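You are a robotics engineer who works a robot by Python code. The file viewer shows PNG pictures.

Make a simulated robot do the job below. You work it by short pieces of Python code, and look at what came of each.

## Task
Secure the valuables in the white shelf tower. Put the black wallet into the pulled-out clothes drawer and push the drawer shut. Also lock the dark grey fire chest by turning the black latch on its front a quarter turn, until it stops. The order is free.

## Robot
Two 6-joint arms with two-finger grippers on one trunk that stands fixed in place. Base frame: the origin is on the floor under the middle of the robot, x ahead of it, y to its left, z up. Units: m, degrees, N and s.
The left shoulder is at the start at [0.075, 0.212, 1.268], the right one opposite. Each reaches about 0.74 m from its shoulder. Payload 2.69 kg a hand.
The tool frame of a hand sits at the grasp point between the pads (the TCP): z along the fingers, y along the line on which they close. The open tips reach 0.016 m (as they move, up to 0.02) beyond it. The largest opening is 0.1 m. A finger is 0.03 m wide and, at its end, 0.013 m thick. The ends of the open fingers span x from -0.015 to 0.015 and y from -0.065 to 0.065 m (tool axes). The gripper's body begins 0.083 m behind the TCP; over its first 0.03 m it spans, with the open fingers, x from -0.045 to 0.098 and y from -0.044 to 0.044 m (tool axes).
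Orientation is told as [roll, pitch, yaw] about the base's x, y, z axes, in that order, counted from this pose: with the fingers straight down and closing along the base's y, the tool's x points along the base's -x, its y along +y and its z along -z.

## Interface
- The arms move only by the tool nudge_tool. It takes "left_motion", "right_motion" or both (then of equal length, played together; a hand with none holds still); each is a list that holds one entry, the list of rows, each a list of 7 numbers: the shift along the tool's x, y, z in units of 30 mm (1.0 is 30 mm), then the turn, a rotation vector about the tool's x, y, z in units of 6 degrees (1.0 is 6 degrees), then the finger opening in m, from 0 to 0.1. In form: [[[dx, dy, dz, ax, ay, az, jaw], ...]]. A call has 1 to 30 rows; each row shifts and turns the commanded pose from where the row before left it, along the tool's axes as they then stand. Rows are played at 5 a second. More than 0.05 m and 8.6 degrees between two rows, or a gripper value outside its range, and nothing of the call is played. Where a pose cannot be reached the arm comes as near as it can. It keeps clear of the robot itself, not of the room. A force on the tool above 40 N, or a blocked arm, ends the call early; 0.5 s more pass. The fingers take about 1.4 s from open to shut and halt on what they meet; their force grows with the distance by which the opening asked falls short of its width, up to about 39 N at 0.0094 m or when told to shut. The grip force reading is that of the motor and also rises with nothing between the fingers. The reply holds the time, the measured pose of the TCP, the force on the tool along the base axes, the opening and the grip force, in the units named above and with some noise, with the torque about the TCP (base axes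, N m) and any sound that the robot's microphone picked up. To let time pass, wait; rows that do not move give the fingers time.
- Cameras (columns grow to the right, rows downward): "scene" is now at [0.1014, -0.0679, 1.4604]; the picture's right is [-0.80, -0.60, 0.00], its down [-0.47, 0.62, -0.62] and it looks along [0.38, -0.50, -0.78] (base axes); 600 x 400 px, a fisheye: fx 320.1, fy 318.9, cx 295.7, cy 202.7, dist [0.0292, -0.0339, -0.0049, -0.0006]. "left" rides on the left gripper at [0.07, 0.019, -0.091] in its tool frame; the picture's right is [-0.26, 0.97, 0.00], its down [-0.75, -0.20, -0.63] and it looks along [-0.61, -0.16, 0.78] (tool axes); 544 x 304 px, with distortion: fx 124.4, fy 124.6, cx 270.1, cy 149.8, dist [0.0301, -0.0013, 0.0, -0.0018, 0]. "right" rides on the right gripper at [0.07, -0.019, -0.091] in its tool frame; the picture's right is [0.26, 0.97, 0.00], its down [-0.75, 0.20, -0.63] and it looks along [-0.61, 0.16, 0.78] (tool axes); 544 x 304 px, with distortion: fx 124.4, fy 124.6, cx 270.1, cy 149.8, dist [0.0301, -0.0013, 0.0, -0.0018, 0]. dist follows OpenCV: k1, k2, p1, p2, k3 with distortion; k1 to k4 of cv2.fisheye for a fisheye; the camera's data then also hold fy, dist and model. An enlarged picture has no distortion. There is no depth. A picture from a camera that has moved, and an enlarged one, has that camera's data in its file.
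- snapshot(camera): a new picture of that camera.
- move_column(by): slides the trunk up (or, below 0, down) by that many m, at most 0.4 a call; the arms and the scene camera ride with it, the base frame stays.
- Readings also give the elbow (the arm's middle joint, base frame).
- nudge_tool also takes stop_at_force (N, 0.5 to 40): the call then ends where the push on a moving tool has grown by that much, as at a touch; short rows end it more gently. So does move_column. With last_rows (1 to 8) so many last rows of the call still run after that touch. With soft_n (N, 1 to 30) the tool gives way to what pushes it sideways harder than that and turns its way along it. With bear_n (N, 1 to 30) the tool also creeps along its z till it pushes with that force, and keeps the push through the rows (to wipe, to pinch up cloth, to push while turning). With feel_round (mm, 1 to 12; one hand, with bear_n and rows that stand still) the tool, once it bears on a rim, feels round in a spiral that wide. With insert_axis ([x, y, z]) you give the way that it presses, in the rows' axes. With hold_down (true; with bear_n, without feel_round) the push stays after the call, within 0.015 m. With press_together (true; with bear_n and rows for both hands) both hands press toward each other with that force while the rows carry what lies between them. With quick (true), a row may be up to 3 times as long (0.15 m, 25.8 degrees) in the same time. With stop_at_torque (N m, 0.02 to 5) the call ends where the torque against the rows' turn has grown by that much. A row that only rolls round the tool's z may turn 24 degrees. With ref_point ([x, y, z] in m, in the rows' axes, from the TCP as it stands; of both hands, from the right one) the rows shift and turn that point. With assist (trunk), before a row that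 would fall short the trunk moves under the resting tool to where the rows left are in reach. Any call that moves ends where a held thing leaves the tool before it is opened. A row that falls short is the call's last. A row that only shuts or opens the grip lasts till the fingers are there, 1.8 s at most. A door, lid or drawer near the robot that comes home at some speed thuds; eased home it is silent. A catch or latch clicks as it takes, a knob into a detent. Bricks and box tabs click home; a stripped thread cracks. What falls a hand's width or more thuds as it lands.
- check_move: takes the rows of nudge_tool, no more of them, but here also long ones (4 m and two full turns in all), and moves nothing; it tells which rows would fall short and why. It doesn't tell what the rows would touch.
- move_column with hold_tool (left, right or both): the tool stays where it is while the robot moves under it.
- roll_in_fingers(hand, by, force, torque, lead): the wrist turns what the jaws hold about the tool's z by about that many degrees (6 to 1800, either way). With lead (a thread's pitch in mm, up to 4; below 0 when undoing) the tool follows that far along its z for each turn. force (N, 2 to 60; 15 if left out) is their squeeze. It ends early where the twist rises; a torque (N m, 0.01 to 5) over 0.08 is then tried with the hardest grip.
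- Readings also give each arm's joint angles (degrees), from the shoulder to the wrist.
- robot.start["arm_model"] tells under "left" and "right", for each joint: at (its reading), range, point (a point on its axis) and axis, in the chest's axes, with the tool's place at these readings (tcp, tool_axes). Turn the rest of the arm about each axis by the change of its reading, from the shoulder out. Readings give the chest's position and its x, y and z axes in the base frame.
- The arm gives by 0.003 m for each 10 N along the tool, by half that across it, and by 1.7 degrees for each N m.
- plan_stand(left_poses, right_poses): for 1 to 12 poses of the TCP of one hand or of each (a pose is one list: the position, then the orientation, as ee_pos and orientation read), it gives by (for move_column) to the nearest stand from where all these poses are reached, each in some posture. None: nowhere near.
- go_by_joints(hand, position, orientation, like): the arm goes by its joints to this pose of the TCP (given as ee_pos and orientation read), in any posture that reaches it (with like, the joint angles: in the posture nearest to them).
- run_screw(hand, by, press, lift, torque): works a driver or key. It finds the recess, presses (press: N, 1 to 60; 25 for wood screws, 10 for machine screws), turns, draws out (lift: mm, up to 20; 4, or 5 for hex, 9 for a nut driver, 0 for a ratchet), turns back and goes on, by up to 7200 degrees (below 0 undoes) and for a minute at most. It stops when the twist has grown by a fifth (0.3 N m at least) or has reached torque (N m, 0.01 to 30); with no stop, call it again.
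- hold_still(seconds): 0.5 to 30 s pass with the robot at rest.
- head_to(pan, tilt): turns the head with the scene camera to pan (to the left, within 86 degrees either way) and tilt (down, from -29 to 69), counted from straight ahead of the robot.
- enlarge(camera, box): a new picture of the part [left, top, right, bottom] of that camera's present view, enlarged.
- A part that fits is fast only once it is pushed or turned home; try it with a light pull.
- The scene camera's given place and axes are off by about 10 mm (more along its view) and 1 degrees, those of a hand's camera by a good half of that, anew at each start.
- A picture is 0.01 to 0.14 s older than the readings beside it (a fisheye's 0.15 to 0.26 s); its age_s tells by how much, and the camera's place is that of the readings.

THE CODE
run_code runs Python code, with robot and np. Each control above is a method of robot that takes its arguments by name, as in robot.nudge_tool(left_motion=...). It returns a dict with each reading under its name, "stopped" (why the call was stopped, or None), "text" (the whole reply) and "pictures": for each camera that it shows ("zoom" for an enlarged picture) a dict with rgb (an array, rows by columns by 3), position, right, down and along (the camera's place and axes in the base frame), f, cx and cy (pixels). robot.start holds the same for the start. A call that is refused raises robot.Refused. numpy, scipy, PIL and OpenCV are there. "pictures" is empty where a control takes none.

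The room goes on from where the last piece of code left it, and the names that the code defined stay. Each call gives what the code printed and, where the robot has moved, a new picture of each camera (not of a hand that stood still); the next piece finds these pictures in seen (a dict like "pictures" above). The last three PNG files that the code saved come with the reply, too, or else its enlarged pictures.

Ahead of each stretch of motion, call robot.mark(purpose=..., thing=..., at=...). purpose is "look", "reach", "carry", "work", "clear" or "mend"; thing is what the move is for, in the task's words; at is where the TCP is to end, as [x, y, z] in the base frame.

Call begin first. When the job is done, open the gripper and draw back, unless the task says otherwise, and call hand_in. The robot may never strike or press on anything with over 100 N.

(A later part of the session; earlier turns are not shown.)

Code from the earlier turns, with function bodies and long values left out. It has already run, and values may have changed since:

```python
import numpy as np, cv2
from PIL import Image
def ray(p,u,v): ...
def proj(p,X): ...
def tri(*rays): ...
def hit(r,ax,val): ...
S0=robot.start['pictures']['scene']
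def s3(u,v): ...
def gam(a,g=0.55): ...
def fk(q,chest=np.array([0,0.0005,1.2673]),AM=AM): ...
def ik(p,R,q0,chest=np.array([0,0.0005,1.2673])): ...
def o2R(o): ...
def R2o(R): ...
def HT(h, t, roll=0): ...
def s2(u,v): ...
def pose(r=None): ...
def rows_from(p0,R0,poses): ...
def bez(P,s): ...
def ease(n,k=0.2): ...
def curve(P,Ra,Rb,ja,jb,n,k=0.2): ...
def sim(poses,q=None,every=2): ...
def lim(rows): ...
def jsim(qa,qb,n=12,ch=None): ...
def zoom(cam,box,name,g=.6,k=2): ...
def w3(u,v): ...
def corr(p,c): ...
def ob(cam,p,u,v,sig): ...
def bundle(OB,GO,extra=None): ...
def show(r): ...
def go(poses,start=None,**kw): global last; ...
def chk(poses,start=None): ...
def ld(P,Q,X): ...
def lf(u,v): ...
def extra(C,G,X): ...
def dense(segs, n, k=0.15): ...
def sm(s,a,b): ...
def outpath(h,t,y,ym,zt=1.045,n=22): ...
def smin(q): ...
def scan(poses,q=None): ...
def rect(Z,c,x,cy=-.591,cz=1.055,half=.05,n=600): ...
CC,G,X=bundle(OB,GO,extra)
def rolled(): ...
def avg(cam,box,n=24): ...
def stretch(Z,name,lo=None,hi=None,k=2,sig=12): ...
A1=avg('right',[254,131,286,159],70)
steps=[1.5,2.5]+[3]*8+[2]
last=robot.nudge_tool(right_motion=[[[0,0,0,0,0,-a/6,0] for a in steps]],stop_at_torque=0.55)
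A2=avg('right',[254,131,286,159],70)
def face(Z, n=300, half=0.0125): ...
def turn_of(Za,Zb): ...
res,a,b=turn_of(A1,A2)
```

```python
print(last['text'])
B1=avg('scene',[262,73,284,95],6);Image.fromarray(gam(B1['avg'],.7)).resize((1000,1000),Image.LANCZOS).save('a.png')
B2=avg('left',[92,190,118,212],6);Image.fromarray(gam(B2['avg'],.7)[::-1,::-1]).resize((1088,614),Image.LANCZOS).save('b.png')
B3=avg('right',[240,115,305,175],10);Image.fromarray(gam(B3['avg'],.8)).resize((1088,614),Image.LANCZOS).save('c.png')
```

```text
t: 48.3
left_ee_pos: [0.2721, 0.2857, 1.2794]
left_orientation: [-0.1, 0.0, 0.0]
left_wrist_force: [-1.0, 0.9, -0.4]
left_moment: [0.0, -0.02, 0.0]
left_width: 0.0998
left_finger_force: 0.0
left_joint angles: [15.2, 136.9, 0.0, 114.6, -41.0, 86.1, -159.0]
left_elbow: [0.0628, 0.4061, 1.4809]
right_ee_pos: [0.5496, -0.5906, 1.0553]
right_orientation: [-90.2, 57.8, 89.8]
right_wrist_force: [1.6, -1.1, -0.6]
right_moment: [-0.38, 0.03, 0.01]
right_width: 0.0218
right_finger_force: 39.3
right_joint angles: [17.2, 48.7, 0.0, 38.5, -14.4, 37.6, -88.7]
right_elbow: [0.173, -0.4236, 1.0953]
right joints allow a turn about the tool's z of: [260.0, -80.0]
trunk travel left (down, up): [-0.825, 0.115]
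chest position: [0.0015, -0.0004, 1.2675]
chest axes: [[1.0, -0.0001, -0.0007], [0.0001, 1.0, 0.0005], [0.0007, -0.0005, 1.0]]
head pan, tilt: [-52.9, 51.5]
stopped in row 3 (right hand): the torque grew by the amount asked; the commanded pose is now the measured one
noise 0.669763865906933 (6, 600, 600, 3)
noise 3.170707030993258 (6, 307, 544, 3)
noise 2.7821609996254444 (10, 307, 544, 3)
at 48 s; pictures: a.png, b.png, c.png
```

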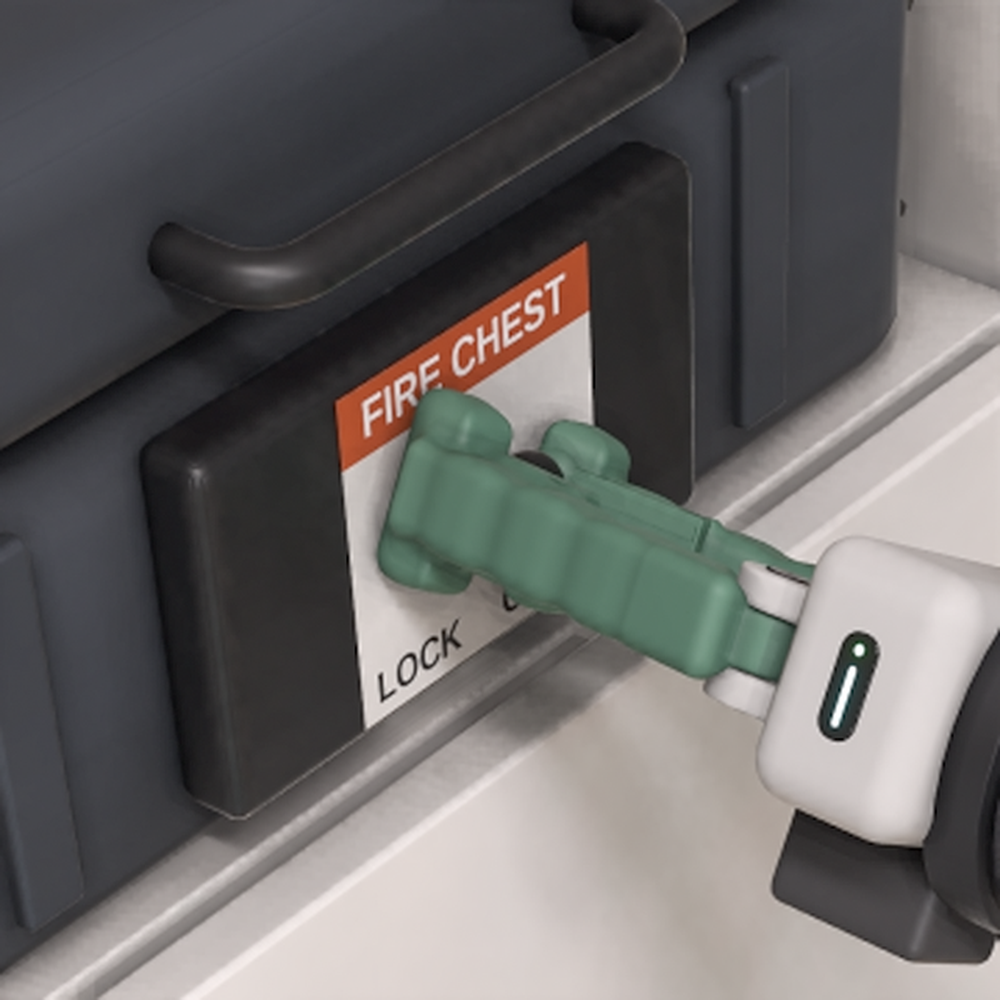

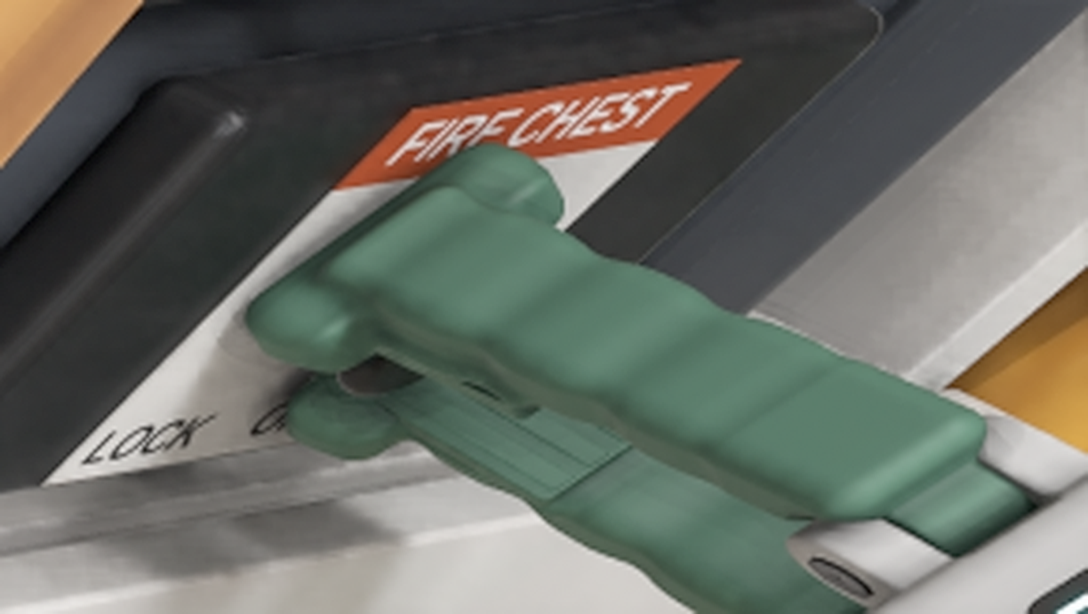

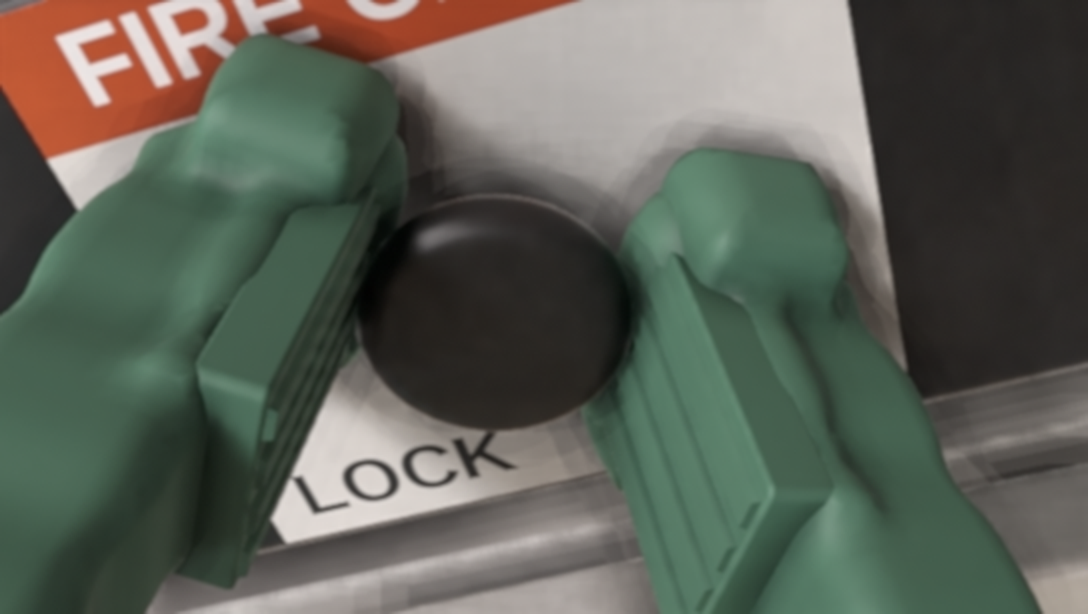

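```python
robot.mark(purpose='mend',thing='black latch',at=[.5468,-.5903,1.0548])
turned=rolled()[2]
rows=[[0,0,0,0,0,0,.03],[0,0,-.0015/.03,0,0,8/6,.034],[0,0,-.0015/.03,0,0,8/6,.034],[0,0,0,0,0,0,.034]]
last=robot.nudge_tool(right_motion=[rows]);show(last)
last=robot.nudge_tool(right_motion=[[[0,0,0,0,0,0,0]]*3]);show(last)
Rg=pose()[1]
robot.mark(purpose='work',thing='black latch',at=[.5468,-.5903,1.0548])
steps=[1.5,2.5,3,3,0,0]
last=robot.nudge_tool(right_motion=[[[0,0,0,0,0,-a/6,0] for a in steps]],stop_at_torque=0.55);show(last);print(rolled(),turned)
B3=avg('right',[240,115,305,175],4);Image.fromarray(gam(B3['avg'],.8)).resize((1088,614),Image.LANCZOS).save('c.png')
```

```text
t 50.6 stopped None pos [0.5458, -0.5897, 1.0552] ori [-90.2, 41.2, 89.7] F [-0.5, -0.4, 0.2] M [0.0, -0.01, 0.01] w 0.0339 gf 0.0 q [16.0, 48.9, 0.0, 40.2, -13.7, 36.9, -72.3] chest [0.0007, 0.0001, 1.2675]
  > right joints allow a turn about the tool's z of: [240.0, -100.0]
t 52.4 stopped None pos [0.5472, -0.5908, 1.0543] ori [-90.5, 41.1, 89.8] F [2.5, -2.5, 1.0] M [0.02, -0.18, 0.19] w 0.0245 gf 38.1 q [16.5, 48.7, 0.0, 39.1, -13.6, 38.0, -72.6] chest [0.0014, -0.0015, 1.2674]
  > right joints allow a turn about the tool's z of: [240.0, -100.0]
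t 53.9 stopped None pos [0.5473, -0.5908, 1.0543] ori [-90.8, 50.9, 89.7] F [2.3, -3.0, 0.3] M [0.03, -0.3, 0.3] w 0.0245 gf 39.1 q [16.7, 48.8, 0.0, 38.7, -13.7, 38.4, -82.5] chest [0.0015, -0.0018, 1.2674]
  > right joints allow a turn about the tool's z of: [250.0, -90.0]
[ 0.2272 -0.0416 -9.8002] -17.800106082058356
noise 2.266946193598999 (4, 307, 544, 3)
at 54 s; pictures: scene, right, c.png
```

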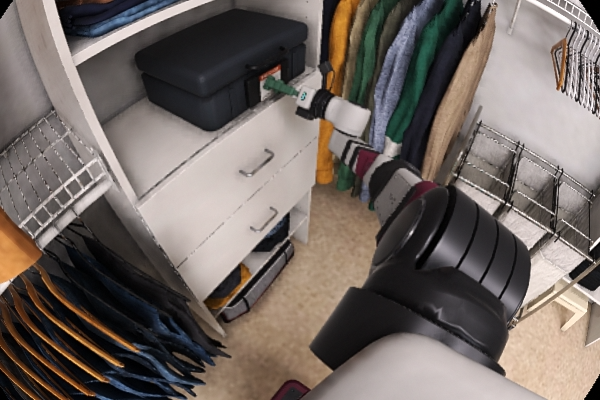

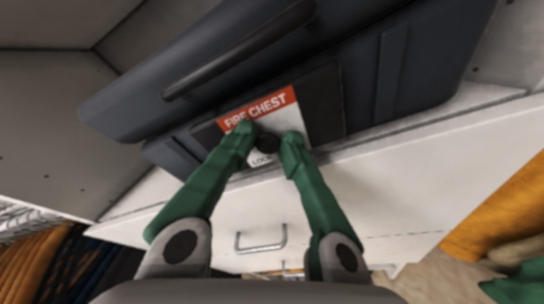

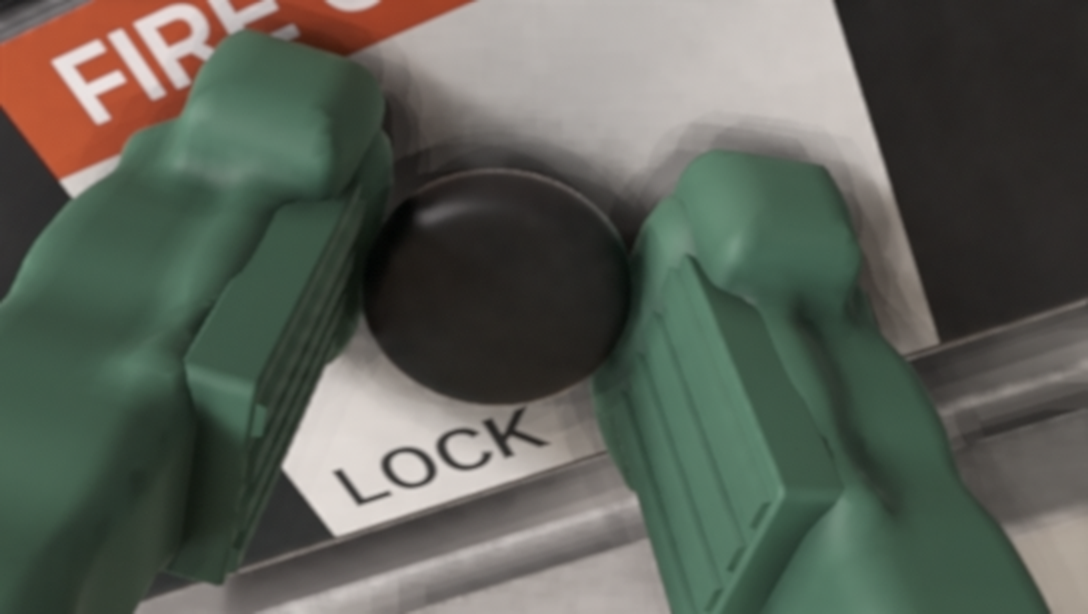

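```python
steps=[2,3]+[4]*10+[2]*18
last=robot.nudge_tool(right_motion=[[[0,0,0,0,0,-a/6,0] for a in steps]],stop_at_torque=0.25);show(last);print(rolled(),turned+rolled()[2])
B3=avg('right',[240,115,305,175],4);Image.fromarray(gam(B3['avg'],.8)).resize((1088,614),Image.LANCZOS).save('c.png')
Z19s=zoom('scene',[245,55,305,115],'b.png',.7,1)
```

```text
t 58.8 stopped stopped in row 23 (right hand): the torque grew by the amount asked; the commanded pose is now the measured one pos [0.5474, -0.5911, 1.0543] ori [88.7, 67.1, -89.9] F [2.6, -3.1, 0.3] M [0.02, 0.12, 0.27] w 0.0245 gf 39.0 q [17.5, 49.3, 0.0, 36.8, -16.3, 40.0, -142.3] chest [0.0013, -0.0016, 1.2674]
  > right joints allow a turn about the tool's z of: [310.0, -30.0]
  > stopped in row 23 (right hand): the torque grew by the amount asked; the commanded pose is now the measured one
[  1.0048  -1.1999 -71.7908] -89.59092875966752
noise 4.111172305981408 (4, 307, 544, 3)
at 59 s; pictures: scene, right, c.png, b.png
```

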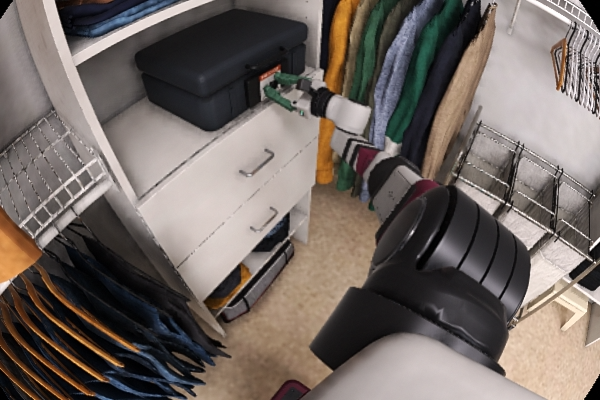

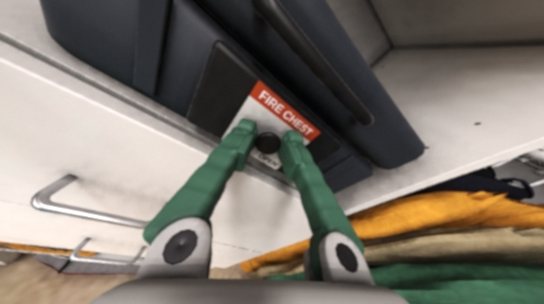

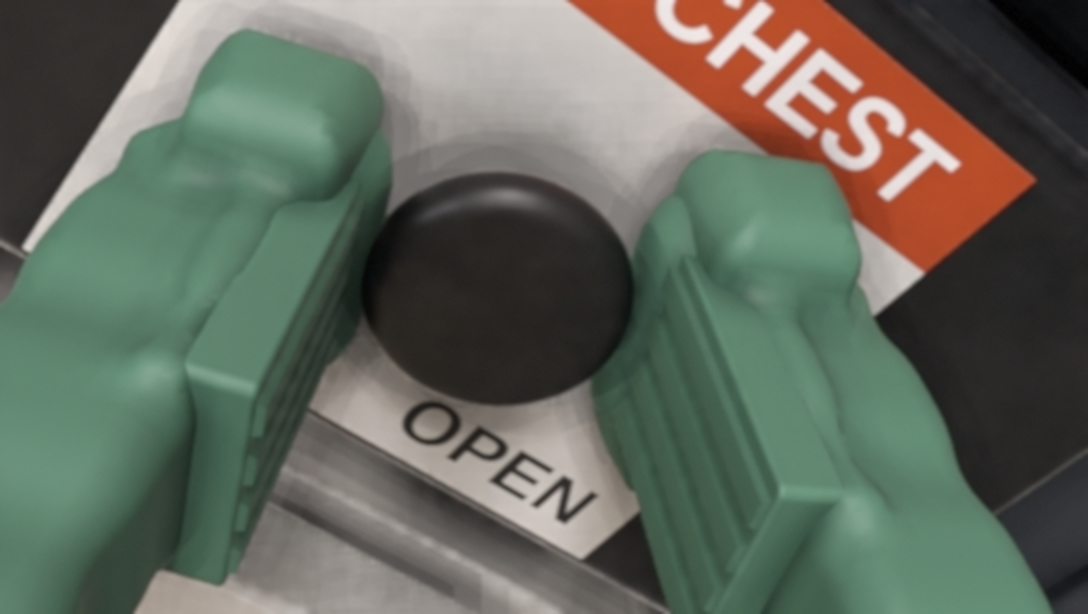

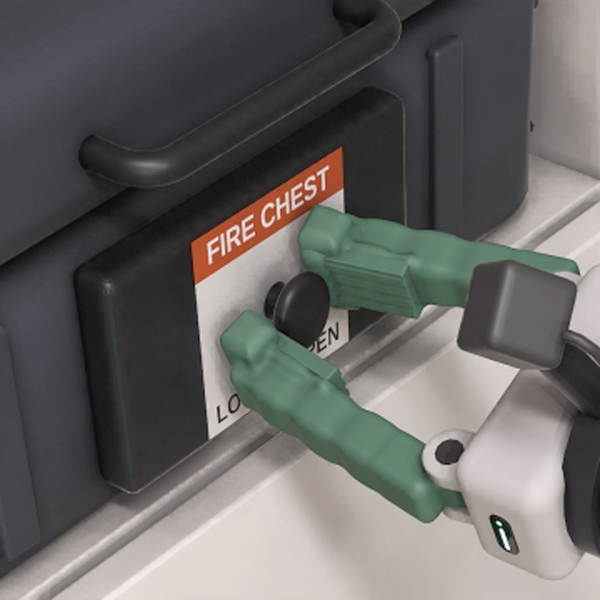

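```python
last=robot.nudge_tool(right_motion=[[[0,0,0,0,0,-a/6,0] for a in [.8,.7,.5,.5,.5,.5,.5,.5,.5,.5]]],stop_at_torque=0.25);show(last);print(rolled(),turned+rolled()[2])
```

```text
t 59.8 stopped stopped in row 3 (right hand): the torque grew by the amount asked; the commanded pose is now the measured one pos [0.5476, -0.5911, 1.0544] ori [87.9, 66.4, -90.3] F [2.5, -2.9, 0.2] M [0.02, 0.12, 0.25] w 0.024 gf 38.8 q [18.0, 49.4, 0.0, 35.6, -17.3, 41.1, -142.1] chest [0.0012, -0.0014, 1.2674]
  > right joints allow a turn about the tool's z of: [310.0, -30.0]
  > stopped in row 3 (right hand): the torque grew by the amount asked; the commanded pose is now the measured one
[  1.2762  -1.6214 -72.4836] -90.28373012241371
at 60 s; pictures: scene
```

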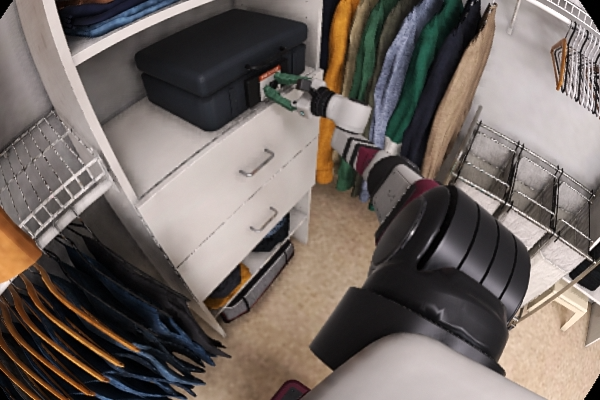

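```python
p,R=pose();end=p+[-.11,0,0]
back=[(p,R,.04)]+[(p+(end-p)*s,R,.04+.06*sm(s,.15,1)) for s in ease(8,.3)]
print(scan(back));chk(back)
robot.mark(purpose='clear',thing='black latch',at=end.tolist())
go(back)
Ze=zoom('scene',[115,0,355,340],'a.png',.8,2)
Zh=zoom('right',[150,20,400,200],'b.png',.7)
r=robot.snapshot(camera='scene');Se=r['pictures']['scene']
Image.fromarray(np.hstack([S0['rgb'],Se['rgb']])).resize((1800,600)).save('c.png')
```

```text
smin 0.126..0.166 j2max 58 step 7 err 0.000
(np.float64(0.017555059048835028), np.float64(0.0))
every row is in reach
t 62.4 stopped None pos [0.4388, -0.5874, 1.0537] ori [87.8, 66.5, -90.8] F [0.5, 0.2, -0.8] M [-0.02, 0.02, 0.01] w 0.0995 gf 0.1 q [-14.7, 58.6, 0.0, 74.1, 17.3, 28.7, -161.3] chest [0.0005, -0.0008, 1.2671]
  > right joints allow a turn about the tool's z of: [330.0, -10.0]
at 62 s; pictures: scene, right, a.png, b.png, c.png
```

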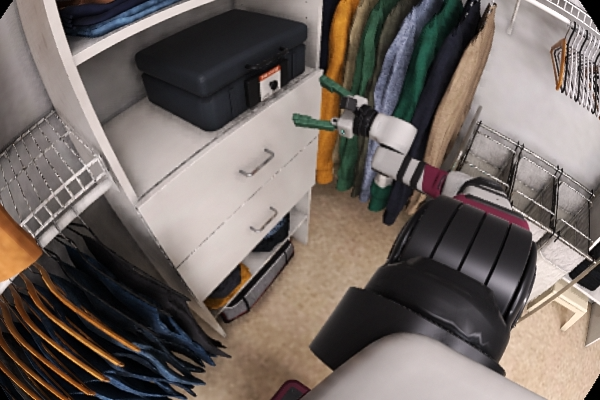

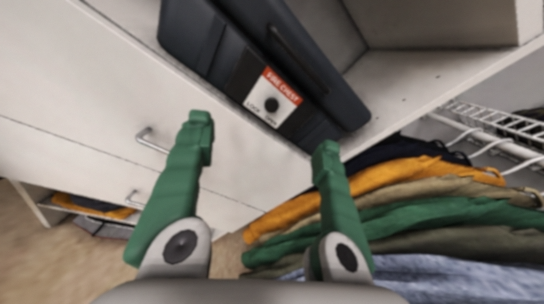

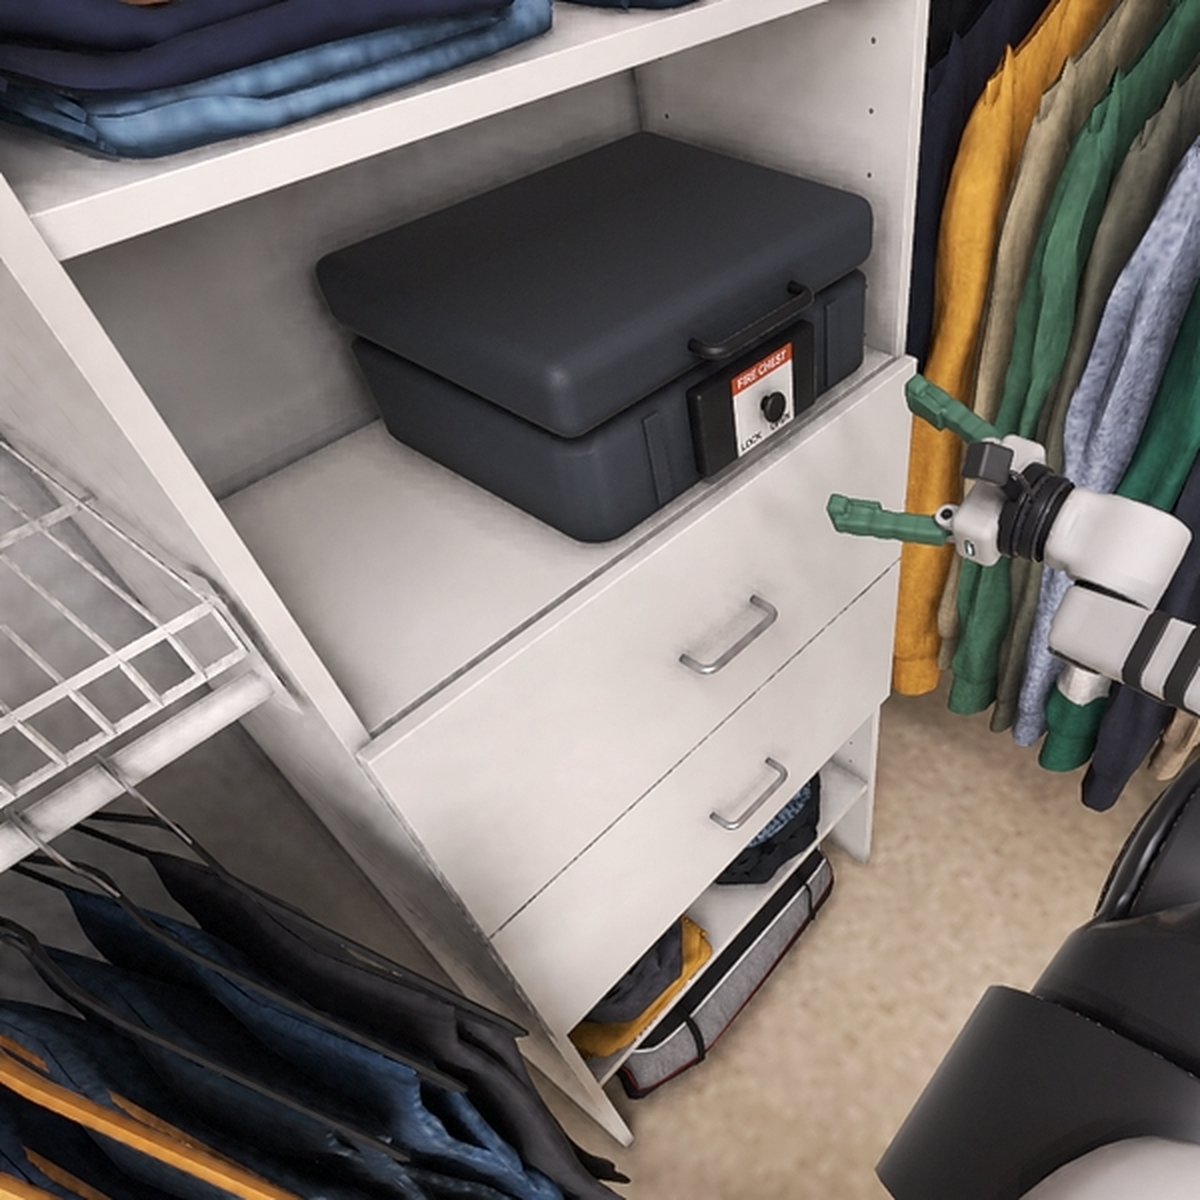

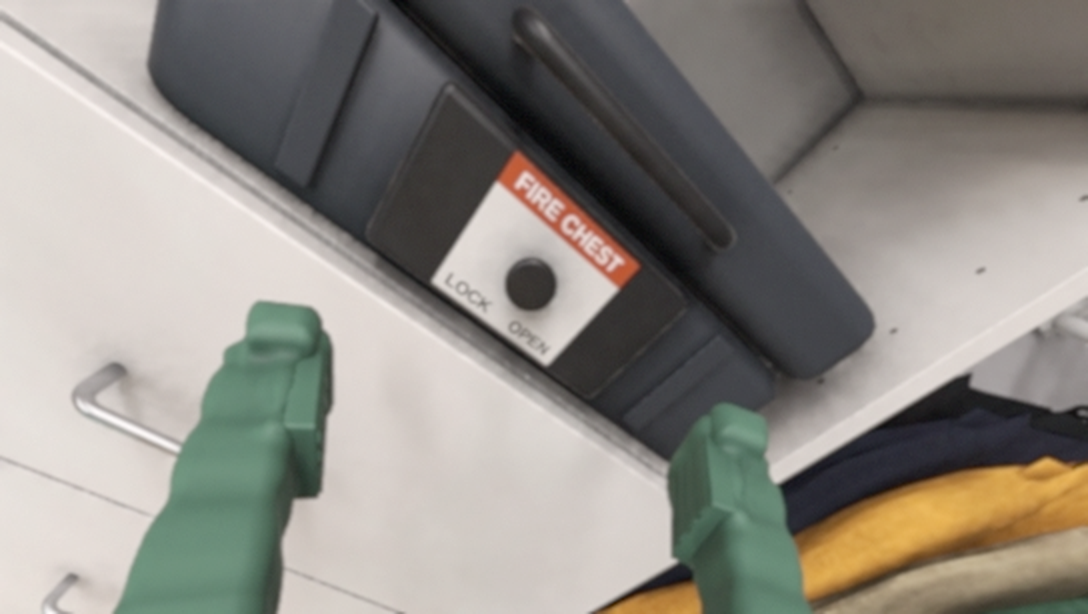

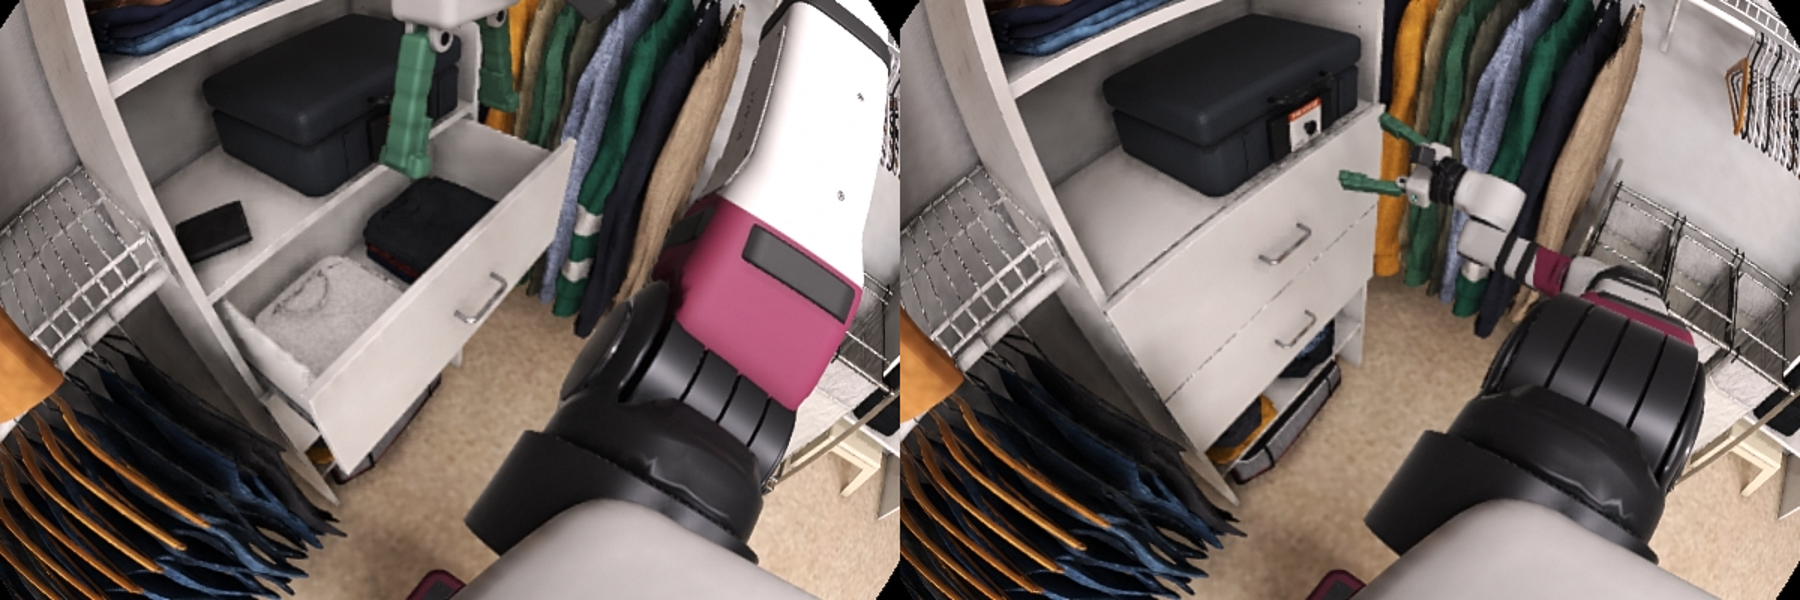

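Request:
hand_in()

```text
Handed in.
```

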